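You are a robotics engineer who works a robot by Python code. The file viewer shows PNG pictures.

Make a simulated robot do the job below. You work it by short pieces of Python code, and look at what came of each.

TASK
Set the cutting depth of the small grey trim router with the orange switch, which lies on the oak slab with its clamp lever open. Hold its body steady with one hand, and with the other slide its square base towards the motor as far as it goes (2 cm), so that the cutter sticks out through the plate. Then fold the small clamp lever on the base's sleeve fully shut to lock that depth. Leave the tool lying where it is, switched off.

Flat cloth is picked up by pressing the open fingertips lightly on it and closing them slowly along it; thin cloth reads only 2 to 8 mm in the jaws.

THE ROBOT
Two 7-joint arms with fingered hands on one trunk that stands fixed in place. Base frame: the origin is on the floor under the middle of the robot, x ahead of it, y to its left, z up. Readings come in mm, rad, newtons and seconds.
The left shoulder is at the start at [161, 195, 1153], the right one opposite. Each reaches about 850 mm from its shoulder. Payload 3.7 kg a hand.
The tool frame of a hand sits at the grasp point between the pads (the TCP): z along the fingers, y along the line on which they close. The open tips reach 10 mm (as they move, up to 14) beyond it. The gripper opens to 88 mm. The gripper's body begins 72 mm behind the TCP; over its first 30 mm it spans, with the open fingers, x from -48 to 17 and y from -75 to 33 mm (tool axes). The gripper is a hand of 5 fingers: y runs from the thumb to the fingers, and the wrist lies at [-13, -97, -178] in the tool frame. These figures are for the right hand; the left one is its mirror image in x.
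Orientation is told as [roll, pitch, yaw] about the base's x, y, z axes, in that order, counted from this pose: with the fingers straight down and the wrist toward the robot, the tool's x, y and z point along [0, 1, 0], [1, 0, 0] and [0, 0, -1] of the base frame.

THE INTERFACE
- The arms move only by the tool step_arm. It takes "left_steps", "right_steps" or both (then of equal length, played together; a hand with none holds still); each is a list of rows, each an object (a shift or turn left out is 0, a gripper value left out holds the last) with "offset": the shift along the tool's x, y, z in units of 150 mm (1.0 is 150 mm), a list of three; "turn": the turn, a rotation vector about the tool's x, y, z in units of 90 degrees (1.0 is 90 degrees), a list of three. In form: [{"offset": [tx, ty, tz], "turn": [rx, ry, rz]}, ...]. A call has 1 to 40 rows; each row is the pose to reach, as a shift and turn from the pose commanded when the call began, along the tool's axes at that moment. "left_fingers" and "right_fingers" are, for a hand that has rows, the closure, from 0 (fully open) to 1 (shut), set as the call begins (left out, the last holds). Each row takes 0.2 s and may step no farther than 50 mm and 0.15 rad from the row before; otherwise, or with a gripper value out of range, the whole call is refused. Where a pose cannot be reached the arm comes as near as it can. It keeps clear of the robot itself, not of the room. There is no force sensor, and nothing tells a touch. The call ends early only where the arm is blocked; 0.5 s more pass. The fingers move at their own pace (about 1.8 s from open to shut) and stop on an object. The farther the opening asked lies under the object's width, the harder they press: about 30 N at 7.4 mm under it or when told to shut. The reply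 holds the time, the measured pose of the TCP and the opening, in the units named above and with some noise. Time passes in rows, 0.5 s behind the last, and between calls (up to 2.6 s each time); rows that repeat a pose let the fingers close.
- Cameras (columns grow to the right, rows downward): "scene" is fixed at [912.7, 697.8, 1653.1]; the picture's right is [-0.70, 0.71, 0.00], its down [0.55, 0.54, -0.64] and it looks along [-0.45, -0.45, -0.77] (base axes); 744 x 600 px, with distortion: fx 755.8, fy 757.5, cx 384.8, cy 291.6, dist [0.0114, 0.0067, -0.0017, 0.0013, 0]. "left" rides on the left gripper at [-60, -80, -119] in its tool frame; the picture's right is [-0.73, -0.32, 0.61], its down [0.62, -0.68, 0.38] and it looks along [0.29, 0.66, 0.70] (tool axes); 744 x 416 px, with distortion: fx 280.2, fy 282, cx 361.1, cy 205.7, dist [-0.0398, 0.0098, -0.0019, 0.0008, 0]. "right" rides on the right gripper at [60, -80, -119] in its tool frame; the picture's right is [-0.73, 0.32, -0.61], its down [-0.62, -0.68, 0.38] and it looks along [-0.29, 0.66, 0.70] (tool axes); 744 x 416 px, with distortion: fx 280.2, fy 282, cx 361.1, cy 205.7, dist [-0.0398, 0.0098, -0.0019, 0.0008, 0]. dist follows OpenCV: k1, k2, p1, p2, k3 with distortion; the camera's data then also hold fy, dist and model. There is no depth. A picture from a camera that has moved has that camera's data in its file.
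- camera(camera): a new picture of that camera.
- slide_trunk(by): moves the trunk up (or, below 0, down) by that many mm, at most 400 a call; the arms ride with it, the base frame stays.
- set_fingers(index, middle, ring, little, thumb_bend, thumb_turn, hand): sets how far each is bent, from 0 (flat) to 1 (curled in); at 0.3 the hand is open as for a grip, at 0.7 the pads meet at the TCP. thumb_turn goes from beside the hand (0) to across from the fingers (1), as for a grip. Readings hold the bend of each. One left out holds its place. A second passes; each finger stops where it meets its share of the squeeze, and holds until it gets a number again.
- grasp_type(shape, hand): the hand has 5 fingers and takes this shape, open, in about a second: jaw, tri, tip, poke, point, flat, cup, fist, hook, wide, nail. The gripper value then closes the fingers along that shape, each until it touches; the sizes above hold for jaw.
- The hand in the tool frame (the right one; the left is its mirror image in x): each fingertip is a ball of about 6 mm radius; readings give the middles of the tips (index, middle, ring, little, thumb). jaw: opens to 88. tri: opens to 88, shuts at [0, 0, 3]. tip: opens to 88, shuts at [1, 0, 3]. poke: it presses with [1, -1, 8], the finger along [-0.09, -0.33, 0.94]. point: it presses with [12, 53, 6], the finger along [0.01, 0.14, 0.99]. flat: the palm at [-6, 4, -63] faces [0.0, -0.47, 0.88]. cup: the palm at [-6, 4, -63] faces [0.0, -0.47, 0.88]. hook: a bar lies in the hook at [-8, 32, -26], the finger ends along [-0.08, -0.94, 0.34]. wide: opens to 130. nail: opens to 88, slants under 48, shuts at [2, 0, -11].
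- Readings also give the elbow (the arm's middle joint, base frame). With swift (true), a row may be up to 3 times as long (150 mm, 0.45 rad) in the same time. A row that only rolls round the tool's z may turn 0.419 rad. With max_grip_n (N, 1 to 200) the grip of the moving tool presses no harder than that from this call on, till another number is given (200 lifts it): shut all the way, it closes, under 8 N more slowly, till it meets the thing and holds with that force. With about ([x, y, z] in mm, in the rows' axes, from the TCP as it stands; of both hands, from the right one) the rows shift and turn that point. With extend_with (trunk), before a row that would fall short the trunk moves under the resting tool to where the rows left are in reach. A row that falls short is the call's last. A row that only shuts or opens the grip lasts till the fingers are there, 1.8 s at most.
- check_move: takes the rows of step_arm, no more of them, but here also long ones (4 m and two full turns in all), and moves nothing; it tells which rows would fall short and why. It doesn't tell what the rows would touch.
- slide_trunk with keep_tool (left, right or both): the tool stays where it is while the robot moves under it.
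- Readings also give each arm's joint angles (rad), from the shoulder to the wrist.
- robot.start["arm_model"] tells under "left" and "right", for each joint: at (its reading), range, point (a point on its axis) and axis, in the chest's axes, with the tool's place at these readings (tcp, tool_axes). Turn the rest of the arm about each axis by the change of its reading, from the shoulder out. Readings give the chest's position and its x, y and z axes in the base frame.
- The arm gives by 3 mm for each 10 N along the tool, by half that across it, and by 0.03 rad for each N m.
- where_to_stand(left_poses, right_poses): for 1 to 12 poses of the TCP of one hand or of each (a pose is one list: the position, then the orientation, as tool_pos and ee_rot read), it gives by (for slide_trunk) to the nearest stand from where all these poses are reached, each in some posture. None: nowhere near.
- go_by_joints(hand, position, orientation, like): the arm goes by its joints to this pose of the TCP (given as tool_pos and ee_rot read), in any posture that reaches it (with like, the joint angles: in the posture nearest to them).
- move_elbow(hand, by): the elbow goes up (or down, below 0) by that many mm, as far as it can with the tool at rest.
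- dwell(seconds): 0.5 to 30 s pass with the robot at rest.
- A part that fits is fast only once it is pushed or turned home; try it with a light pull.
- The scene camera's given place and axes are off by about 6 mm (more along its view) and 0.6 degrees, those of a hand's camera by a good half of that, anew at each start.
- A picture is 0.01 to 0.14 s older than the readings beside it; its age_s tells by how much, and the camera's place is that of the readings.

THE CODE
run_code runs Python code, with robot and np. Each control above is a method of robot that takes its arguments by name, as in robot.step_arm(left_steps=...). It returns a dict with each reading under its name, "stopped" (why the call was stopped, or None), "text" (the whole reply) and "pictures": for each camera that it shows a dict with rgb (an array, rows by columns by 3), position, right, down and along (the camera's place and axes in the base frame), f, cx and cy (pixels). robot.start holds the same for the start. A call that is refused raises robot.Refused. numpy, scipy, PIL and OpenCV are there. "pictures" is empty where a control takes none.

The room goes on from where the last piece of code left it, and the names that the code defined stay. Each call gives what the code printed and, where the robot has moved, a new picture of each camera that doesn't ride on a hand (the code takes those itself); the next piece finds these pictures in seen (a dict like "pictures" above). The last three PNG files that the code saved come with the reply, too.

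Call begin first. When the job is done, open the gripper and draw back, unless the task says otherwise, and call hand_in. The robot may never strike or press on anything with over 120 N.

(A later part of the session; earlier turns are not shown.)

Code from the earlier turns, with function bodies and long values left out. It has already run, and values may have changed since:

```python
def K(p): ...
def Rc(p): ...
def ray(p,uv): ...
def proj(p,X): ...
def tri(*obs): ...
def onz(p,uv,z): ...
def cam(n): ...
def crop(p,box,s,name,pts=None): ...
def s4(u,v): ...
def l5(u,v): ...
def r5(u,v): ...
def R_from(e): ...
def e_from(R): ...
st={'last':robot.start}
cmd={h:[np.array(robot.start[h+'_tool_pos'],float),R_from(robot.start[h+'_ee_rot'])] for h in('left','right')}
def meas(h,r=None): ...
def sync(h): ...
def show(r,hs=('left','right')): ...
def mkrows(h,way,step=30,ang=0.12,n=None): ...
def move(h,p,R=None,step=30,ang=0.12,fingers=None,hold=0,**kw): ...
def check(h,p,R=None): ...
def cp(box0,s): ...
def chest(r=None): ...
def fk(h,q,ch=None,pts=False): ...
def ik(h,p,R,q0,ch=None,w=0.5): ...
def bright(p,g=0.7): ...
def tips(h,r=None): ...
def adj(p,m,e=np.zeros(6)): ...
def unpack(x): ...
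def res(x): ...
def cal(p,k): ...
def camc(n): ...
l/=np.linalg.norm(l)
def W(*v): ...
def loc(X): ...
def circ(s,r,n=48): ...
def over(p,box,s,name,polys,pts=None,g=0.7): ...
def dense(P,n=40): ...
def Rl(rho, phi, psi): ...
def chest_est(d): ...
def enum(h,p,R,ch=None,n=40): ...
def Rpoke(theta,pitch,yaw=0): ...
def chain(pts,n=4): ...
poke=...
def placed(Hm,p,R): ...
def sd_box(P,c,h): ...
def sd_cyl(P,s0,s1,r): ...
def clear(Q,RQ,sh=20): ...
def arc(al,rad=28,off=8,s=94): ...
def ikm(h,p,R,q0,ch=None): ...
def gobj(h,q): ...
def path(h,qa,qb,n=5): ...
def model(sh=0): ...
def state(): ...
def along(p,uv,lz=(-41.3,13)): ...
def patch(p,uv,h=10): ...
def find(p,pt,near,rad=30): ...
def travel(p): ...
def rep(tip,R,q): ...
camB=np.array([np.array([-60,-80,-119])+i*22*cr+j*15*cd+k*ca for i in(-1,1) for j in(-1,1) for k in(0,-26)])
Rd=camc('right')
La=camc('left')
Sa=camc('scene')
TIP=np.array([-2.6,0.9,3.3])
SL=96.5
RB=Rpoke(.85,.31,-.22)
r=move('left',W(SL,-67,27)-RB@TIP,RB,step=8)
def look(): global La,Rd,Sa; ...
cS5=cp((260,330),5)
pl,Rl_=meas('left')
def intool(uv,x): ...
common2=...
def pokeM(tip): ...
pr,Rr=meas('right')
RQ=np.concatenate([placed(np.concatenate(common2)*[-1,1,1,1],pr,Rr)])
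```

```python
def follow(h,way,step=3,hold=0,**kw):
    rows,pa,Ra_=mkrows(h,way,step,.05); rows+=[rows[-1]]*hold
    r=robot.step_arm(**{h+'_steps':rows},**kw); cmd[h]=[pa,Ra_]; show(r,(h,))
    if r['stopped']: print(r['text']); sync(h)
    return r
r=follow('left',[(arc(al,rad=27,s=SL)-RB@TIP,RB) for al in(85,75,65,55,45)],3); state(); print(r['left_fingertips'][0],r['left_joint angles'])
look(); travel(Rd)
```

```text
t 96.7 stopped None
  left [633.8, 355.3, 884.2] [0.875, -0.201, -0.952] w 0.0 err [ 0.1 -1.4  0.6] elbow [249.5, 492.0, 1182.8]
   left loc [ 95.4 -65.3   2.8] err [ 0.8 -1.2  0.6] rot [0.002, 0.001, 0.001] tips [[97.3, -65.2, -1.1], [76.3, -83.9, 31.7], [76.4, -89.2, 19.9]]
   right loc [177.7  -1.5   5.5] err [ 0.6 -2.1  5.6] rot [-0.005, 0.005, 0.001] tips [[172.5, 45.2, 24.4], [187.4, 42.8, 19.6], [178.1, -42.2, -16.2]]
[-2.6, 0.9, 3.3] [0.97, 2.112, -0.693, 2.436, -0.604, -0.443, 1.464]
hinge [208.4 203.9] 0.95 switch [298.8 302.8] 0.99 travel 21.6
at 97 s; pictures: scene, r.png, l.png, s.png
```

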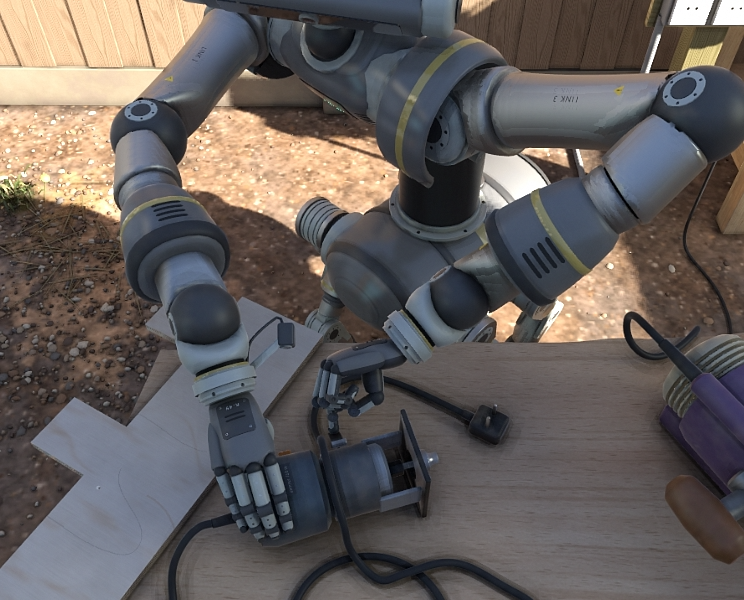

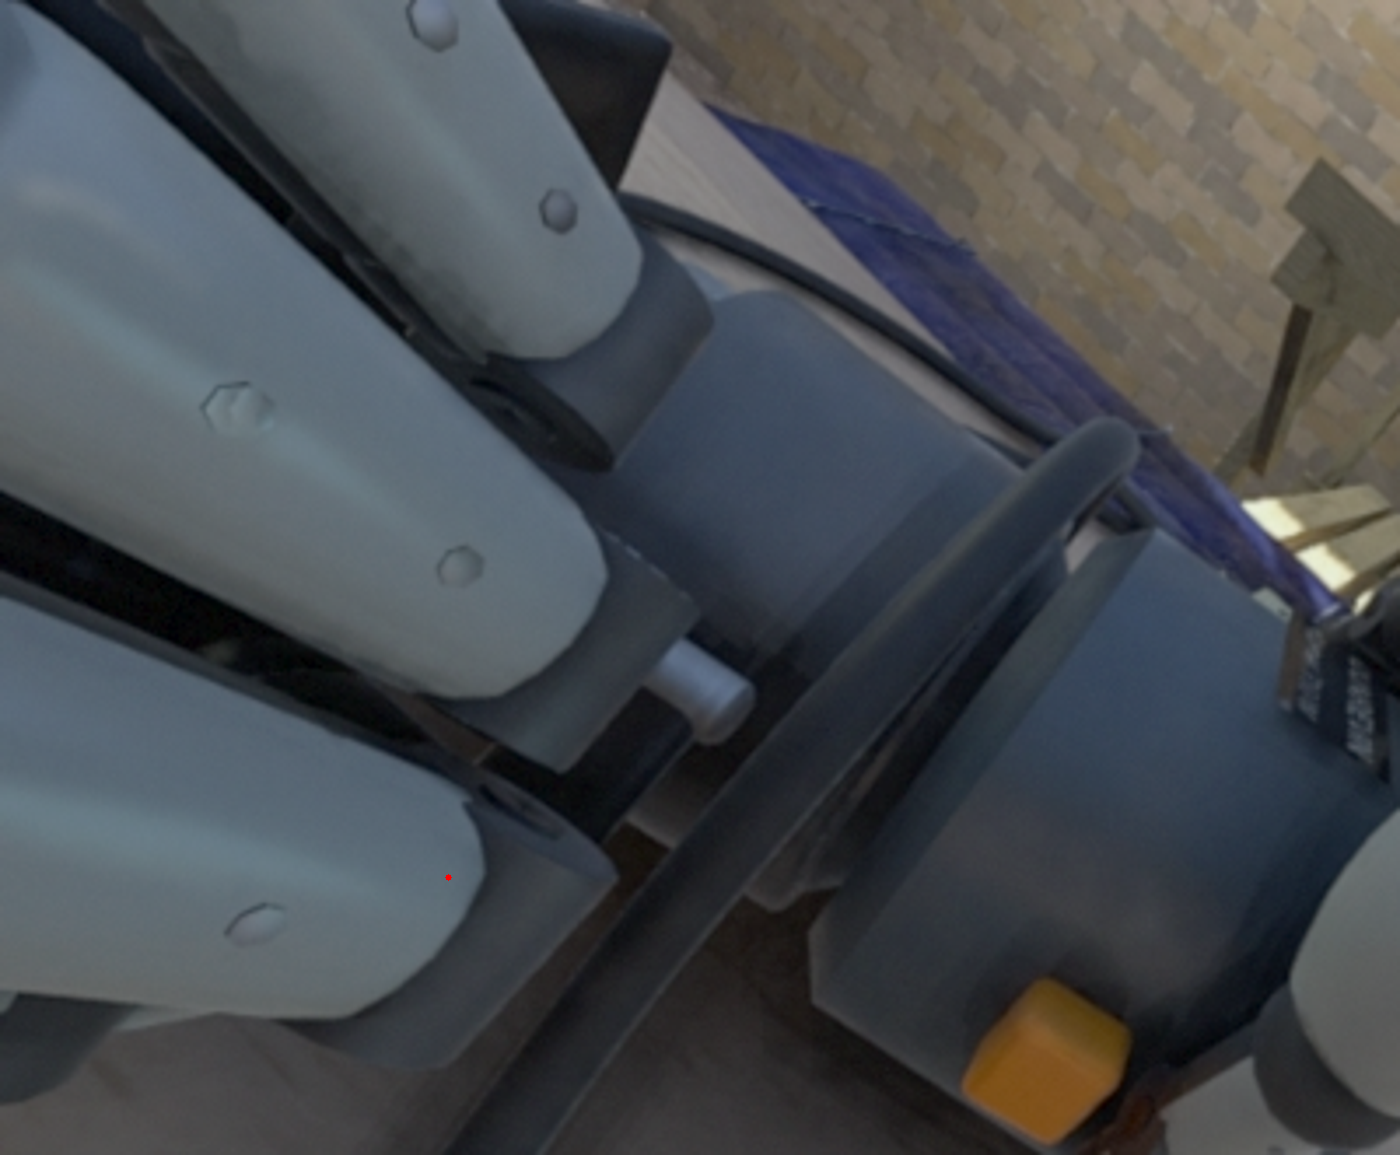

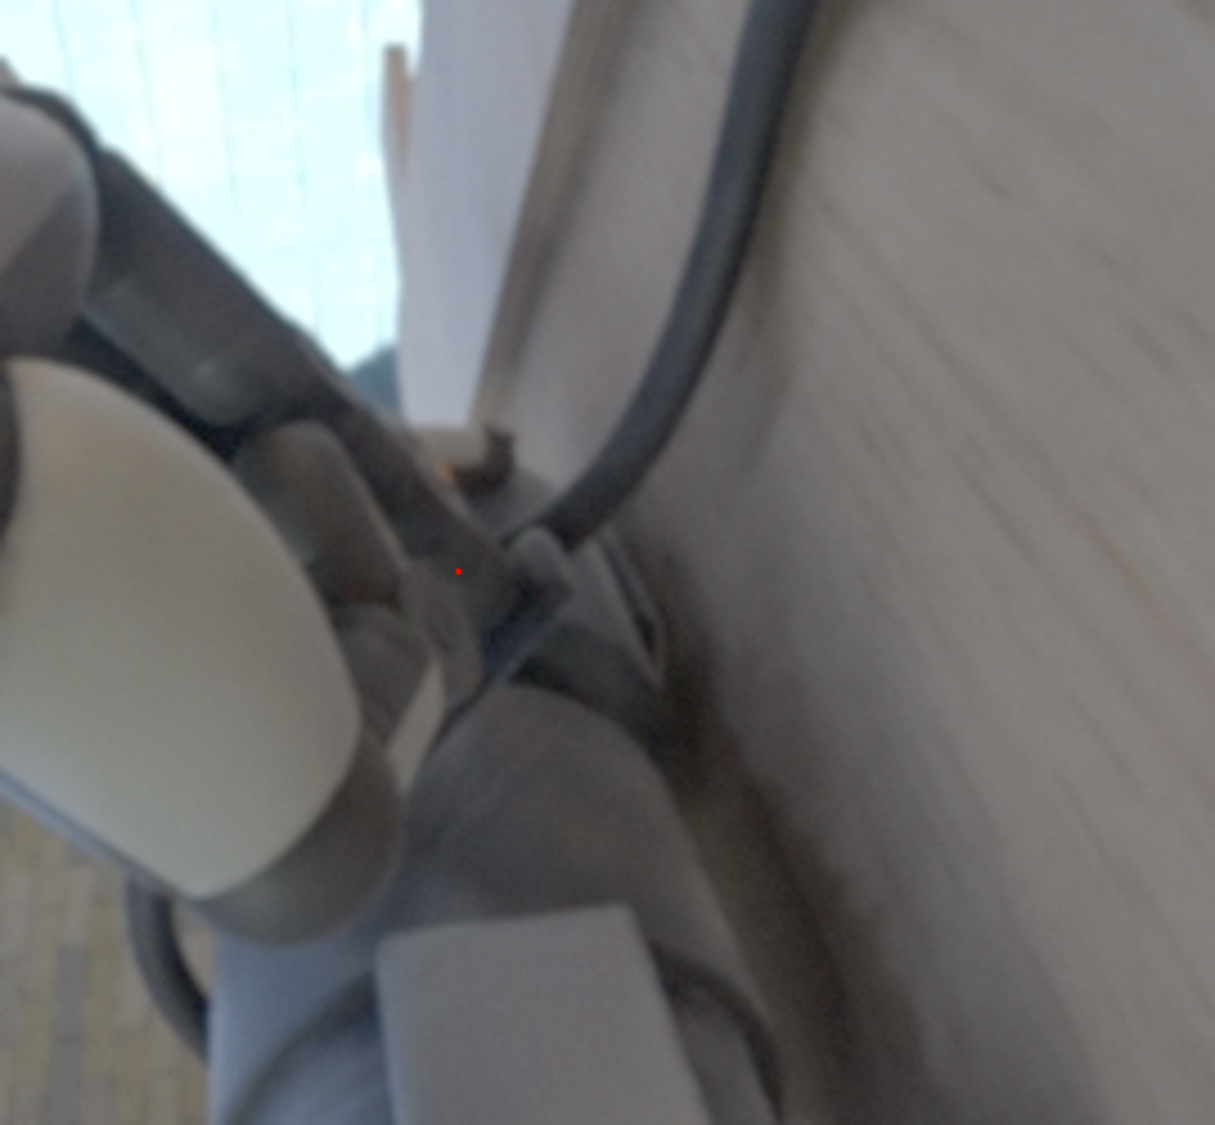

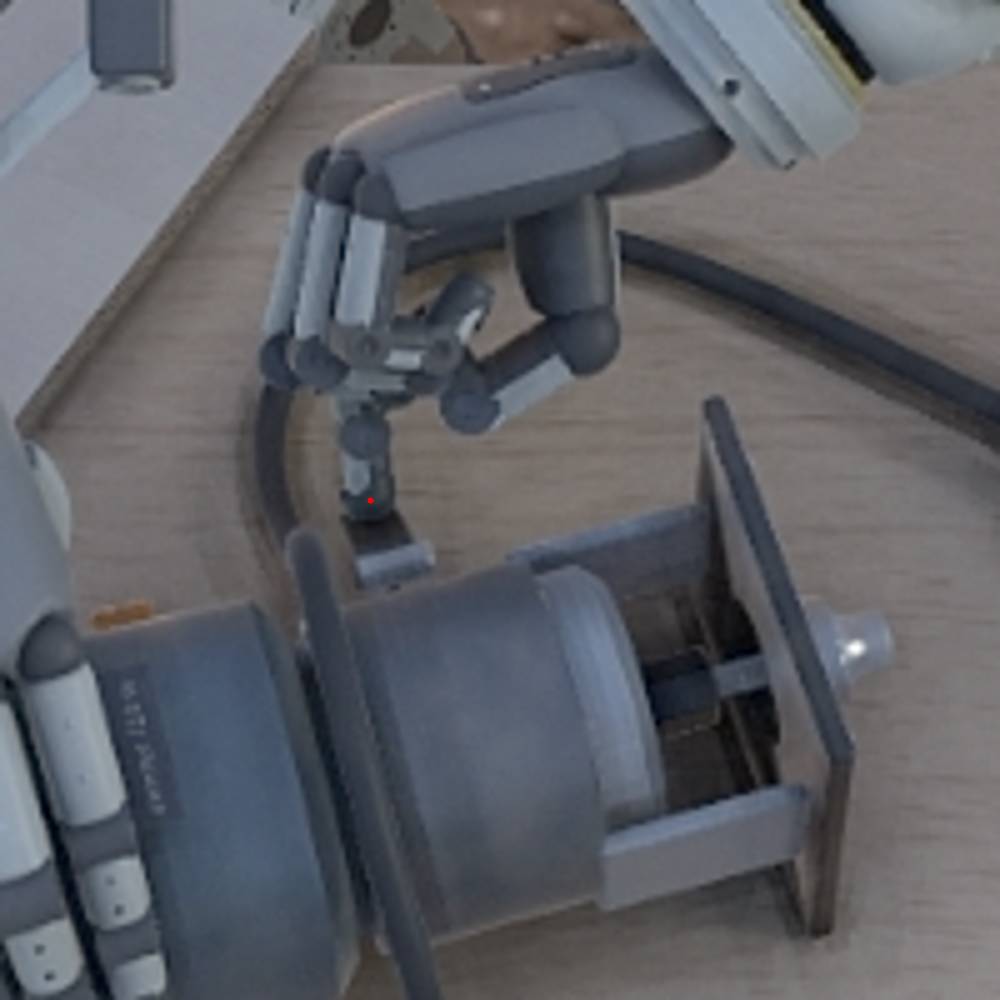

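```python
r=follow('left',[(arc(al,rad=27,s=SL-.5)-RB@TIP,RB) for al in(35,25,15,8)],2.5); state(); print(r['left_fingertips'][0],r['left_joint angles'])
look()
```

```text
t 98.7 stopped None
  left [639.7, 366.7, 870.8] [0.877, -0.202, -0.952] w 0.0 err [ 0.2 -1.8 -0.6] elbow [247.6, 499.4, 1165.0]
   left loc [ 95.1 -52.4 -10.6] err [ 1.  -1.4 -0.6] rot [0.003, -0.001, 0.002] tips [[95.6, -52.6, -12.6], [76.0, -71.1, 18.3], [76.1, -76.4, 6.5]]
   right loc [177.6  -1.6   5.5] err [ 0.5 -2.2  5.6] rot [-0.005, 0.001, 0.003] tips [[173.2, 44.7, 23.5], [187.1, 42.7, 19.6], [178.0, -42.3, -16.2]]
[-1.5, 0.1, 1.4] [0.981, 2.061, -0.726, 2.386, -0.649, -0.417, 1.463]
at 99 s; pictures: scene, r.png, l.png, s.png
```

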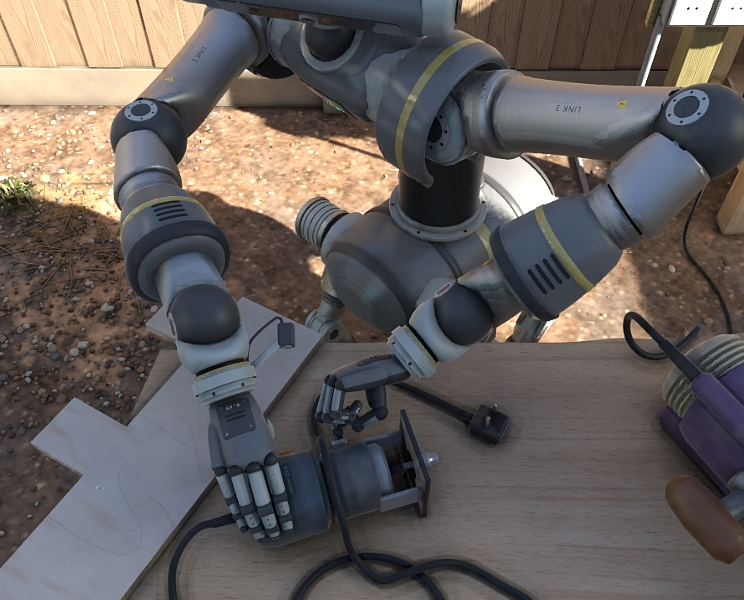

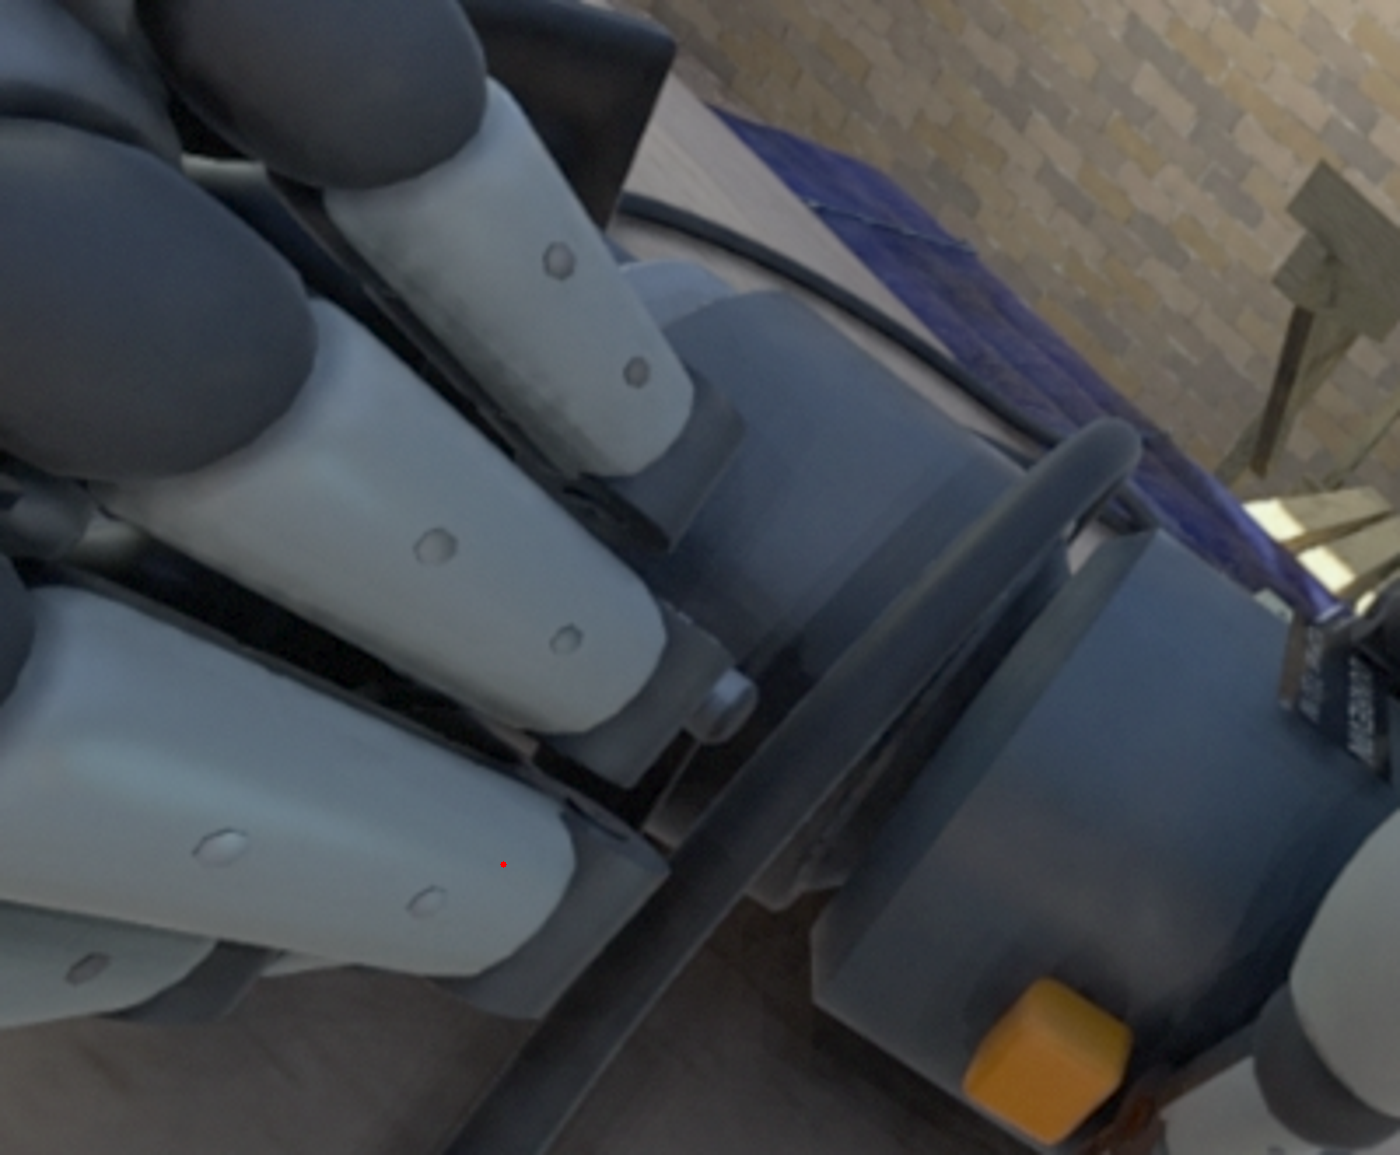

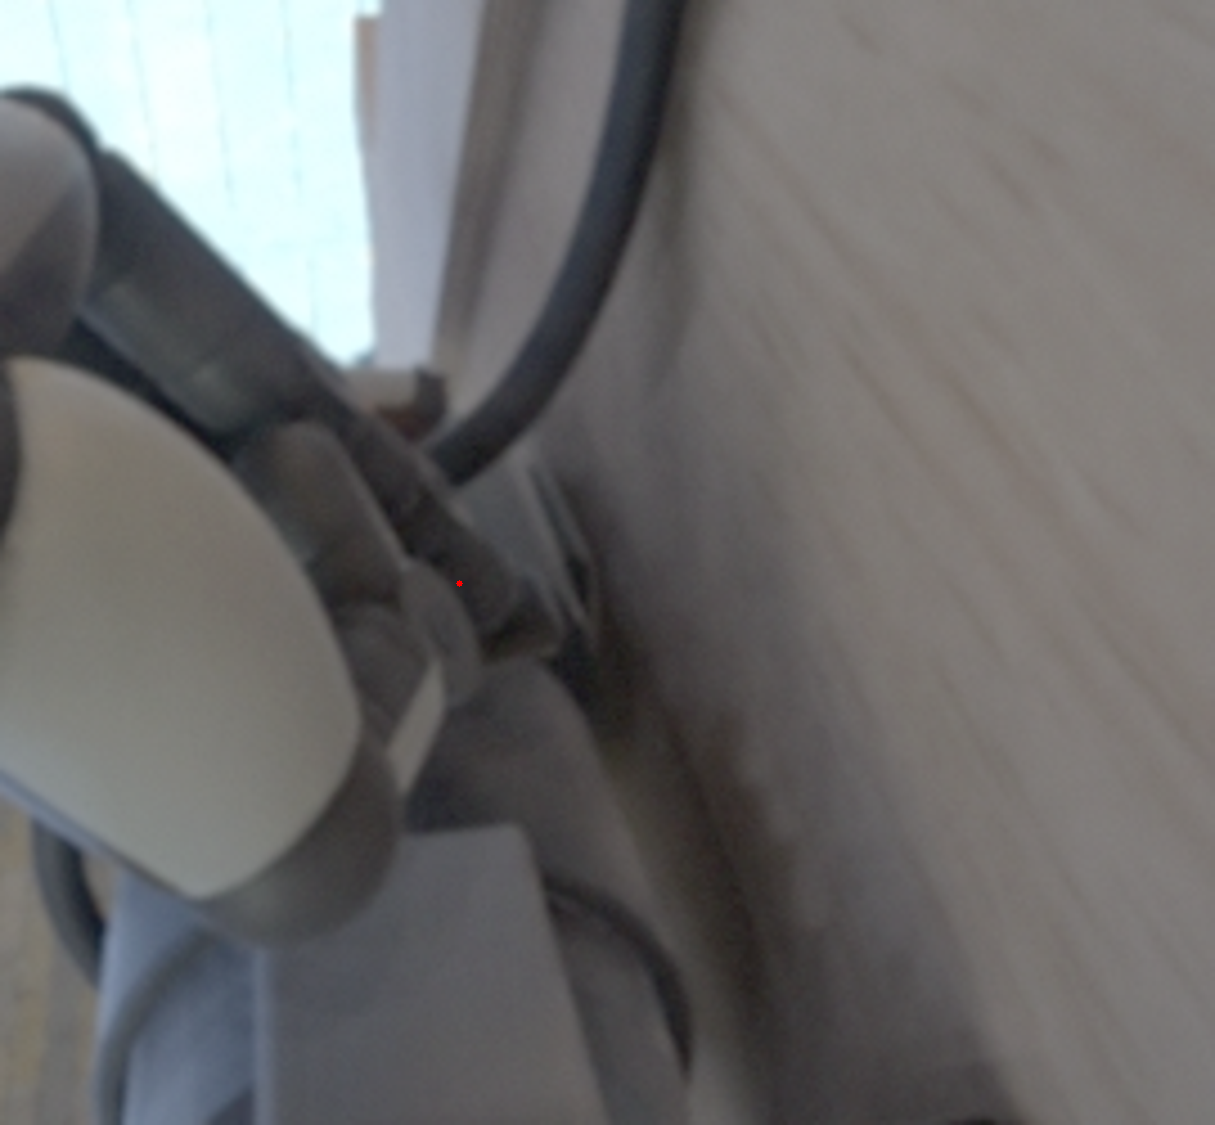

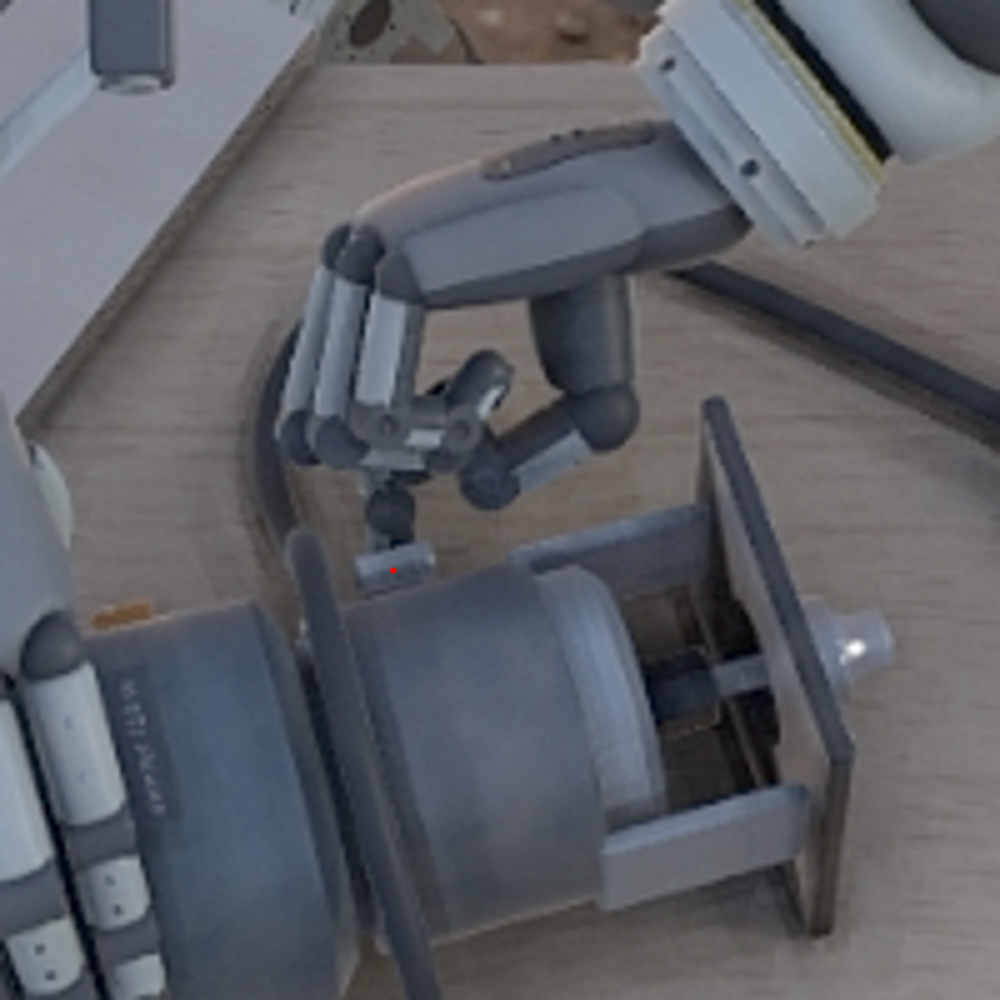

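```python
for ll,zz in[(-47.5,-15),(-44.5,-15.5),(-41.5,-15.5)]:
    r=follow('left',[(W(SL-.5,ll,zz)-RB@TIP,RB)],1.5,hold=1); state(); print(r['left_fingertips'][0],r['left_bend'])
look()
```

```text
t 99.8 stopped None
  left [641.4, 371.3, 869.8] [0.875, -0.2, -0.95] w 0.0 err [ 0.3 -0.2 -0.5] elbow [251.1, 498.5, 1163.8]
   left loc [ 94.4 -47.6 -11.6] err [ 0.3 -0.1 -0.5] rot [0.002, 0.002, 0.003] tips [[95.3, -46.6, -15.2], [75.4, -66.2, 17.4], [75.5, -71.5, 5.5]]
   right loc [177.5  -1.5   5.5] err [ 0.4 -2.1  5.6] rot [-0.006, 0.003, 0.002] tips [[173.2, 44.8, 23.4], [187.1, 42.8, 19.5], [177.9, -42.3, -16.1]]
[-1.9, -0.4, 3.2] [0.71, 0.93, 0.95, 0.96, 1.0, 1.0]
t 100.8 stopped None
  left [641.6, 373.8, 869.2] [0.873, -0.203, -0.955] w 0.0 err [-1.  -0.4 -0.6] elbow [248.0, 501.5, 1162.1]
   left loc [ 93.4 -45.3 -12.2] err [-0.7 -0.8 -0.6] rot [-0.001, 0.0, -0.002] tips [[94.2, -44.3, -15.8], [74.3, -63.7, 16.8], [74.3, -69.1, 5.0]]
   right loc [177.6  -1.6   5.5] err [ 0.5 -2.2  5.6] rot [-0.005, 0.003, 0.002] tips [[173.3, 44.7, 23.5], [187.1, 42.7, 19.6], [178.0, -42.3, -16.2]]
[-1.9, -0.4, 3.2] [0.71, 0.93, 0.95, 0.96, 1.0, 1.0]
t 101.8 stopped None
  left [642.8, 373.4, 869.1] [0.872, -0.203, -0.955] w 0.0 err [-1.2 -3.4 -0.7] elbow [246.8, 498.6, 1158.5]
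   left loc [ 94.7 -45.1 -12.3] err [ 0.6 -3.5 -0.7] rot [-0.002, 0.001, -0.002] tips [[95.5, -44.1, -15.9], [75.5, -63.5, 16.7], [75.6, -68.8, 4.9]]
   right loc [177.6  -1.2   5.7] err [ 0.5 -1.8  5.8] rot [-0.001, 0.004, -0.002] tips [[173.1, 47.6, 26.1], [187.4, 43.0, 20.0], [176.9, -42.5, -16.7]]
[-1.9, -0.4, 3.2] [0.71, 0.93, 0.95, 0.96, 1.0, 1.0]
at 102 s; pictures: scene, r.png, l.png, s.png
```

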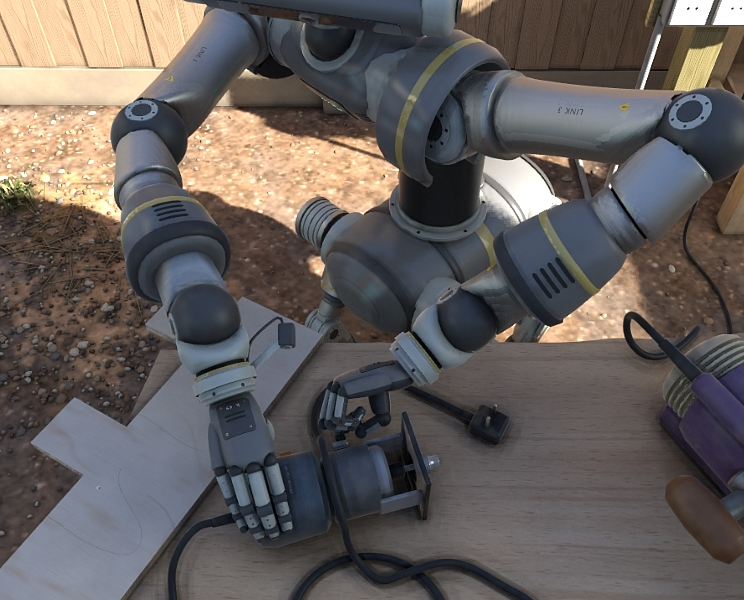

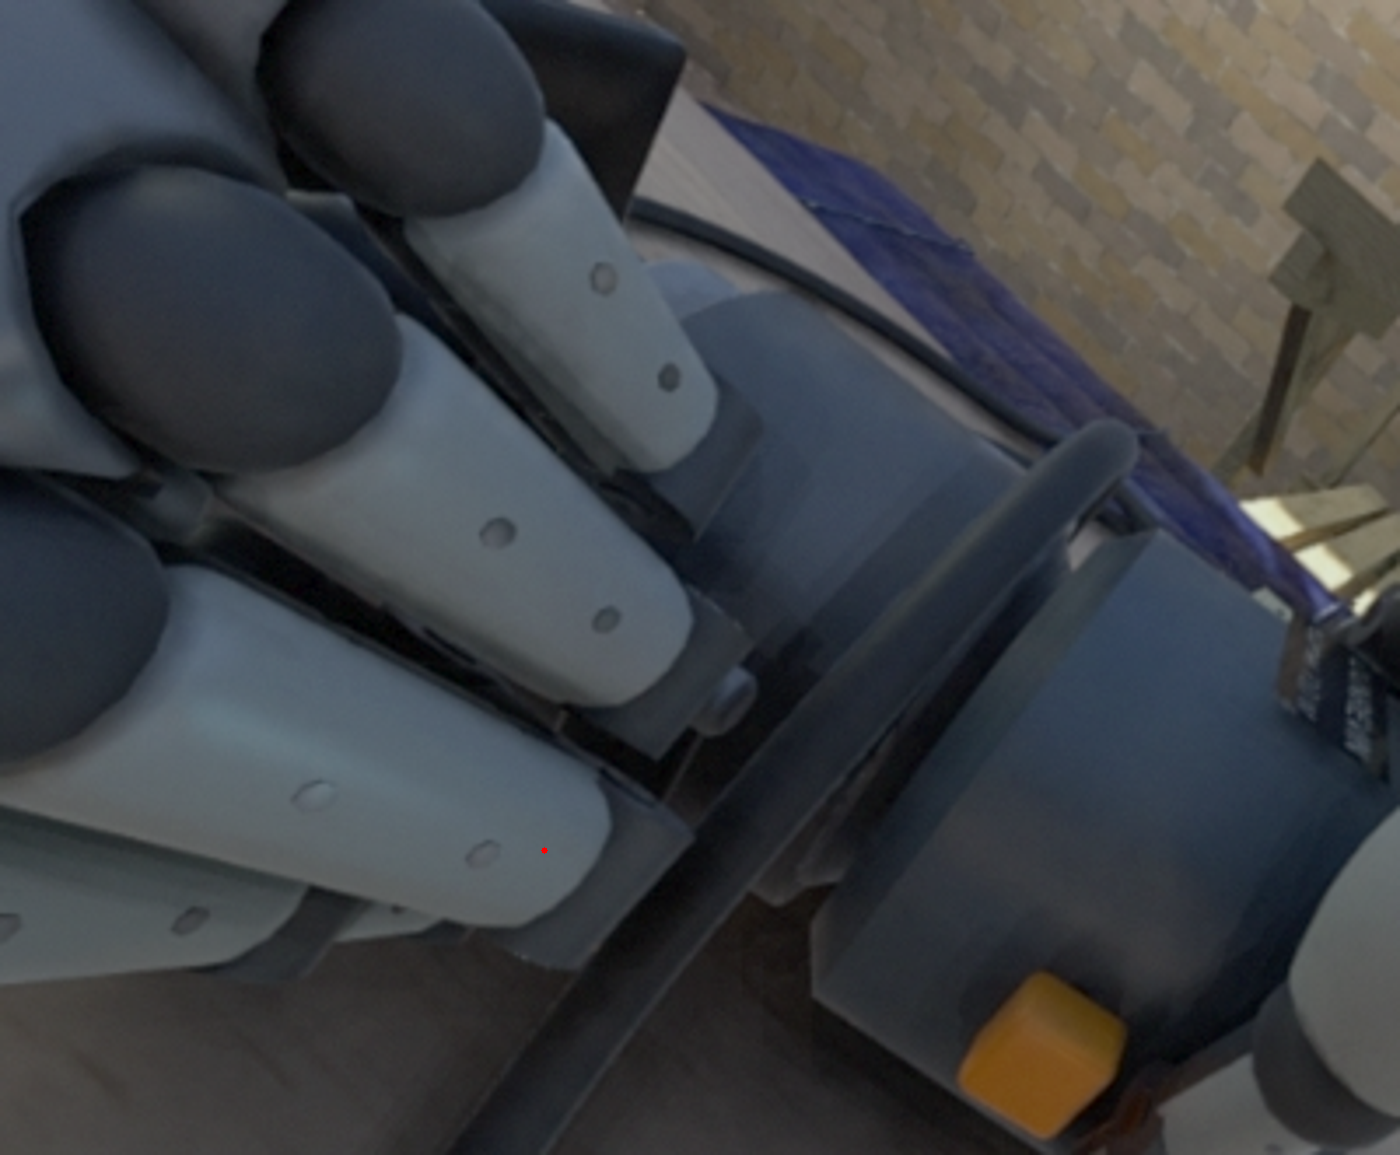

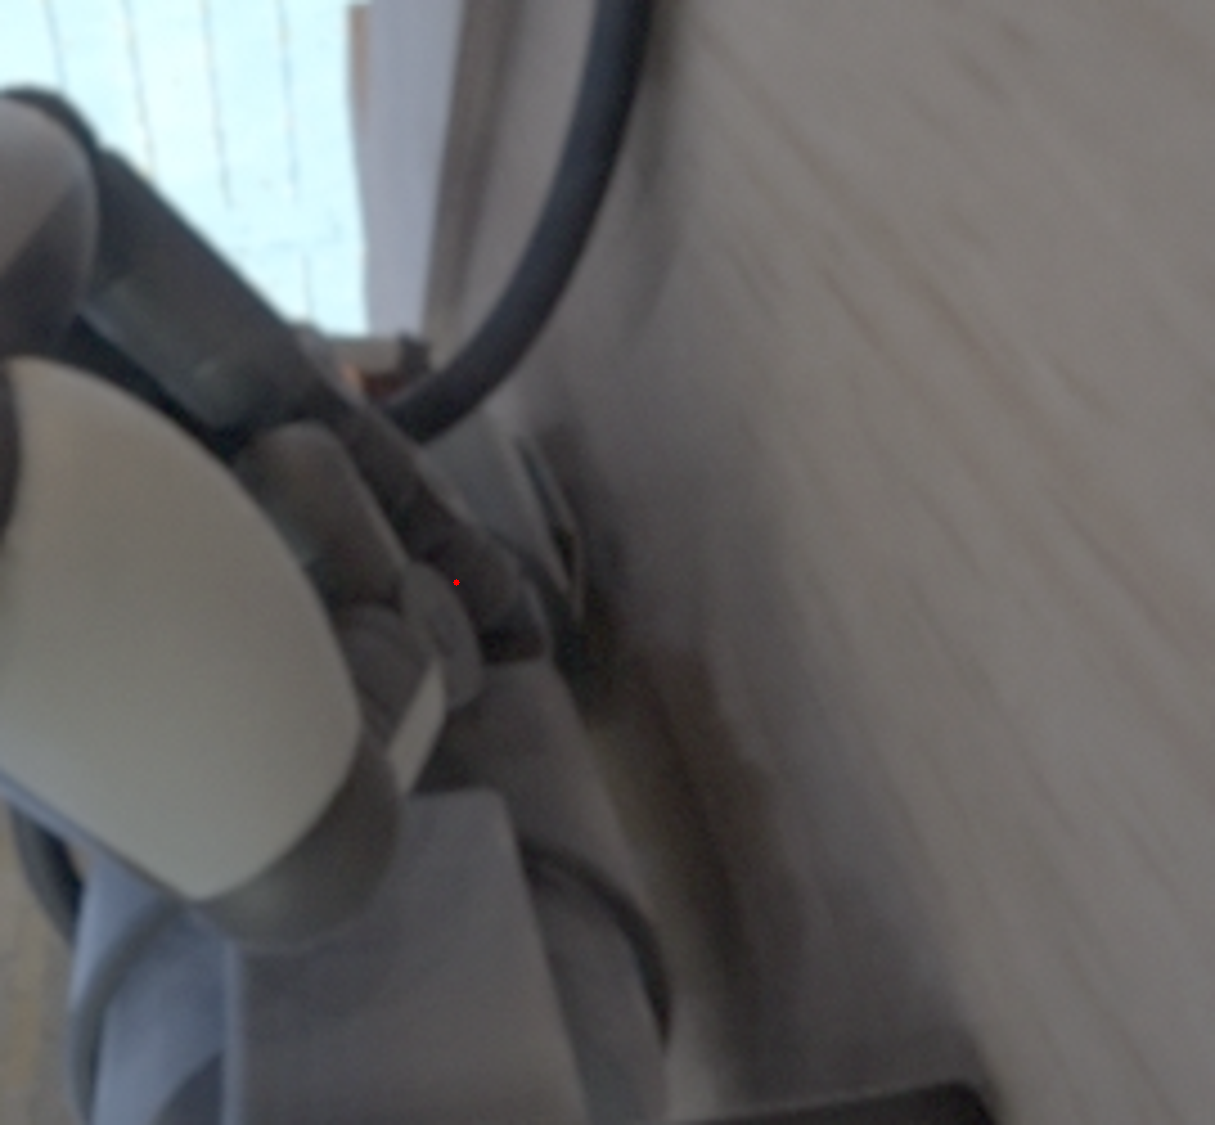

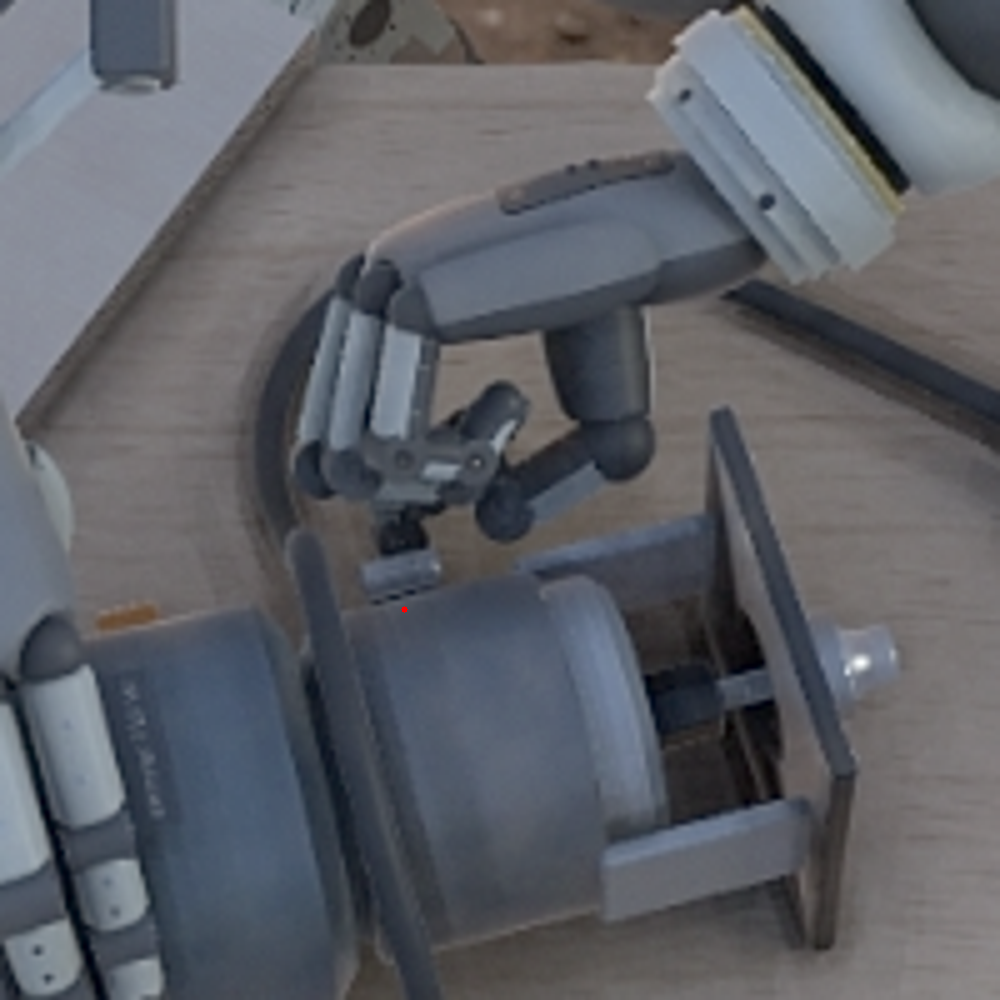

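```python
r=follow('left',[(W(SL-.5,-56,-12)-RB@TIP,RB),(W(90,-68,-2)-RB@TIP,RB),(W(85,-68,30)-RB@TIP,RB)],5); state()
La=camc('left'); L6=La
r=follow('left',[(W(60,-64,50)-RB@TIP,RB)],8); state()
robot.dwell(seconds=.5)
Rd=camc('right'); travel(Rd); L7=camc('left')
over(Rd,(100,120,330,330),6,'r.png',[],g=.55)
over(L6,(320,200,480,360),7,'l.png',[],g=.55)
over(L7,(340,200,520,380),6,'l2.png',[],g=.55)
```

```text
t 104.9 stopped None
  left [621.2, 359.7, 914.8] [0.874, -0.2, -0.952] w 0.0 err [-0.5  1.  -0.5] elbow [216.9, 472.9, 1198.6]
   left loc [ 82.2 -67.4  33.4] err [-0.9  0.6 -0.5] rot [0.001, 0.002, 0.001] tips [[81.9, -66.7, 31.0], [63.2, -86.0, 62.4], [63.2, -91.3, 50.6]]
   right loc [176.4   0.9   6.4] err [-0.7  0.3  6.5] rot [-0.002, 0.006, -0.006] tips [[172.3, 49.4, 27.8], [186.1, 43.8, 20.6], [175.4, -40.0, -13.6]]
t 106.2 stopped None
  left [601.6, 374.5, 934.1] [0.876, -0.203, -0.952] w 0.0 err [-0.   0.3 -1.2] elbow [175.7, 473.3, 1194.8]
   left loc [ 57.9 -63.7  52.7] err [-0.2  0.3 -1.2] rot [0.002, -0.001, 0.002] tips [[57.6, -63.0, 50.3], [38.8, -82.3, 81.6], [38.9, -87.7, 69.8]]
   right loc [176.4   0.9   6.5] err [-0.7  0.3  6.6] rot [-0.002, 0.006, -0.006] tips [[172.3, 49.4, 27.9], [186.1, 43.8, 20.7], [175.4, -40.0, -13.5]]
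hinge [205.5 204.3] 0.92 switch [296.6 303.5] 0.99 travel 20.8
at 107 s; pictures: scene, r.png, l.png, l2.png
```

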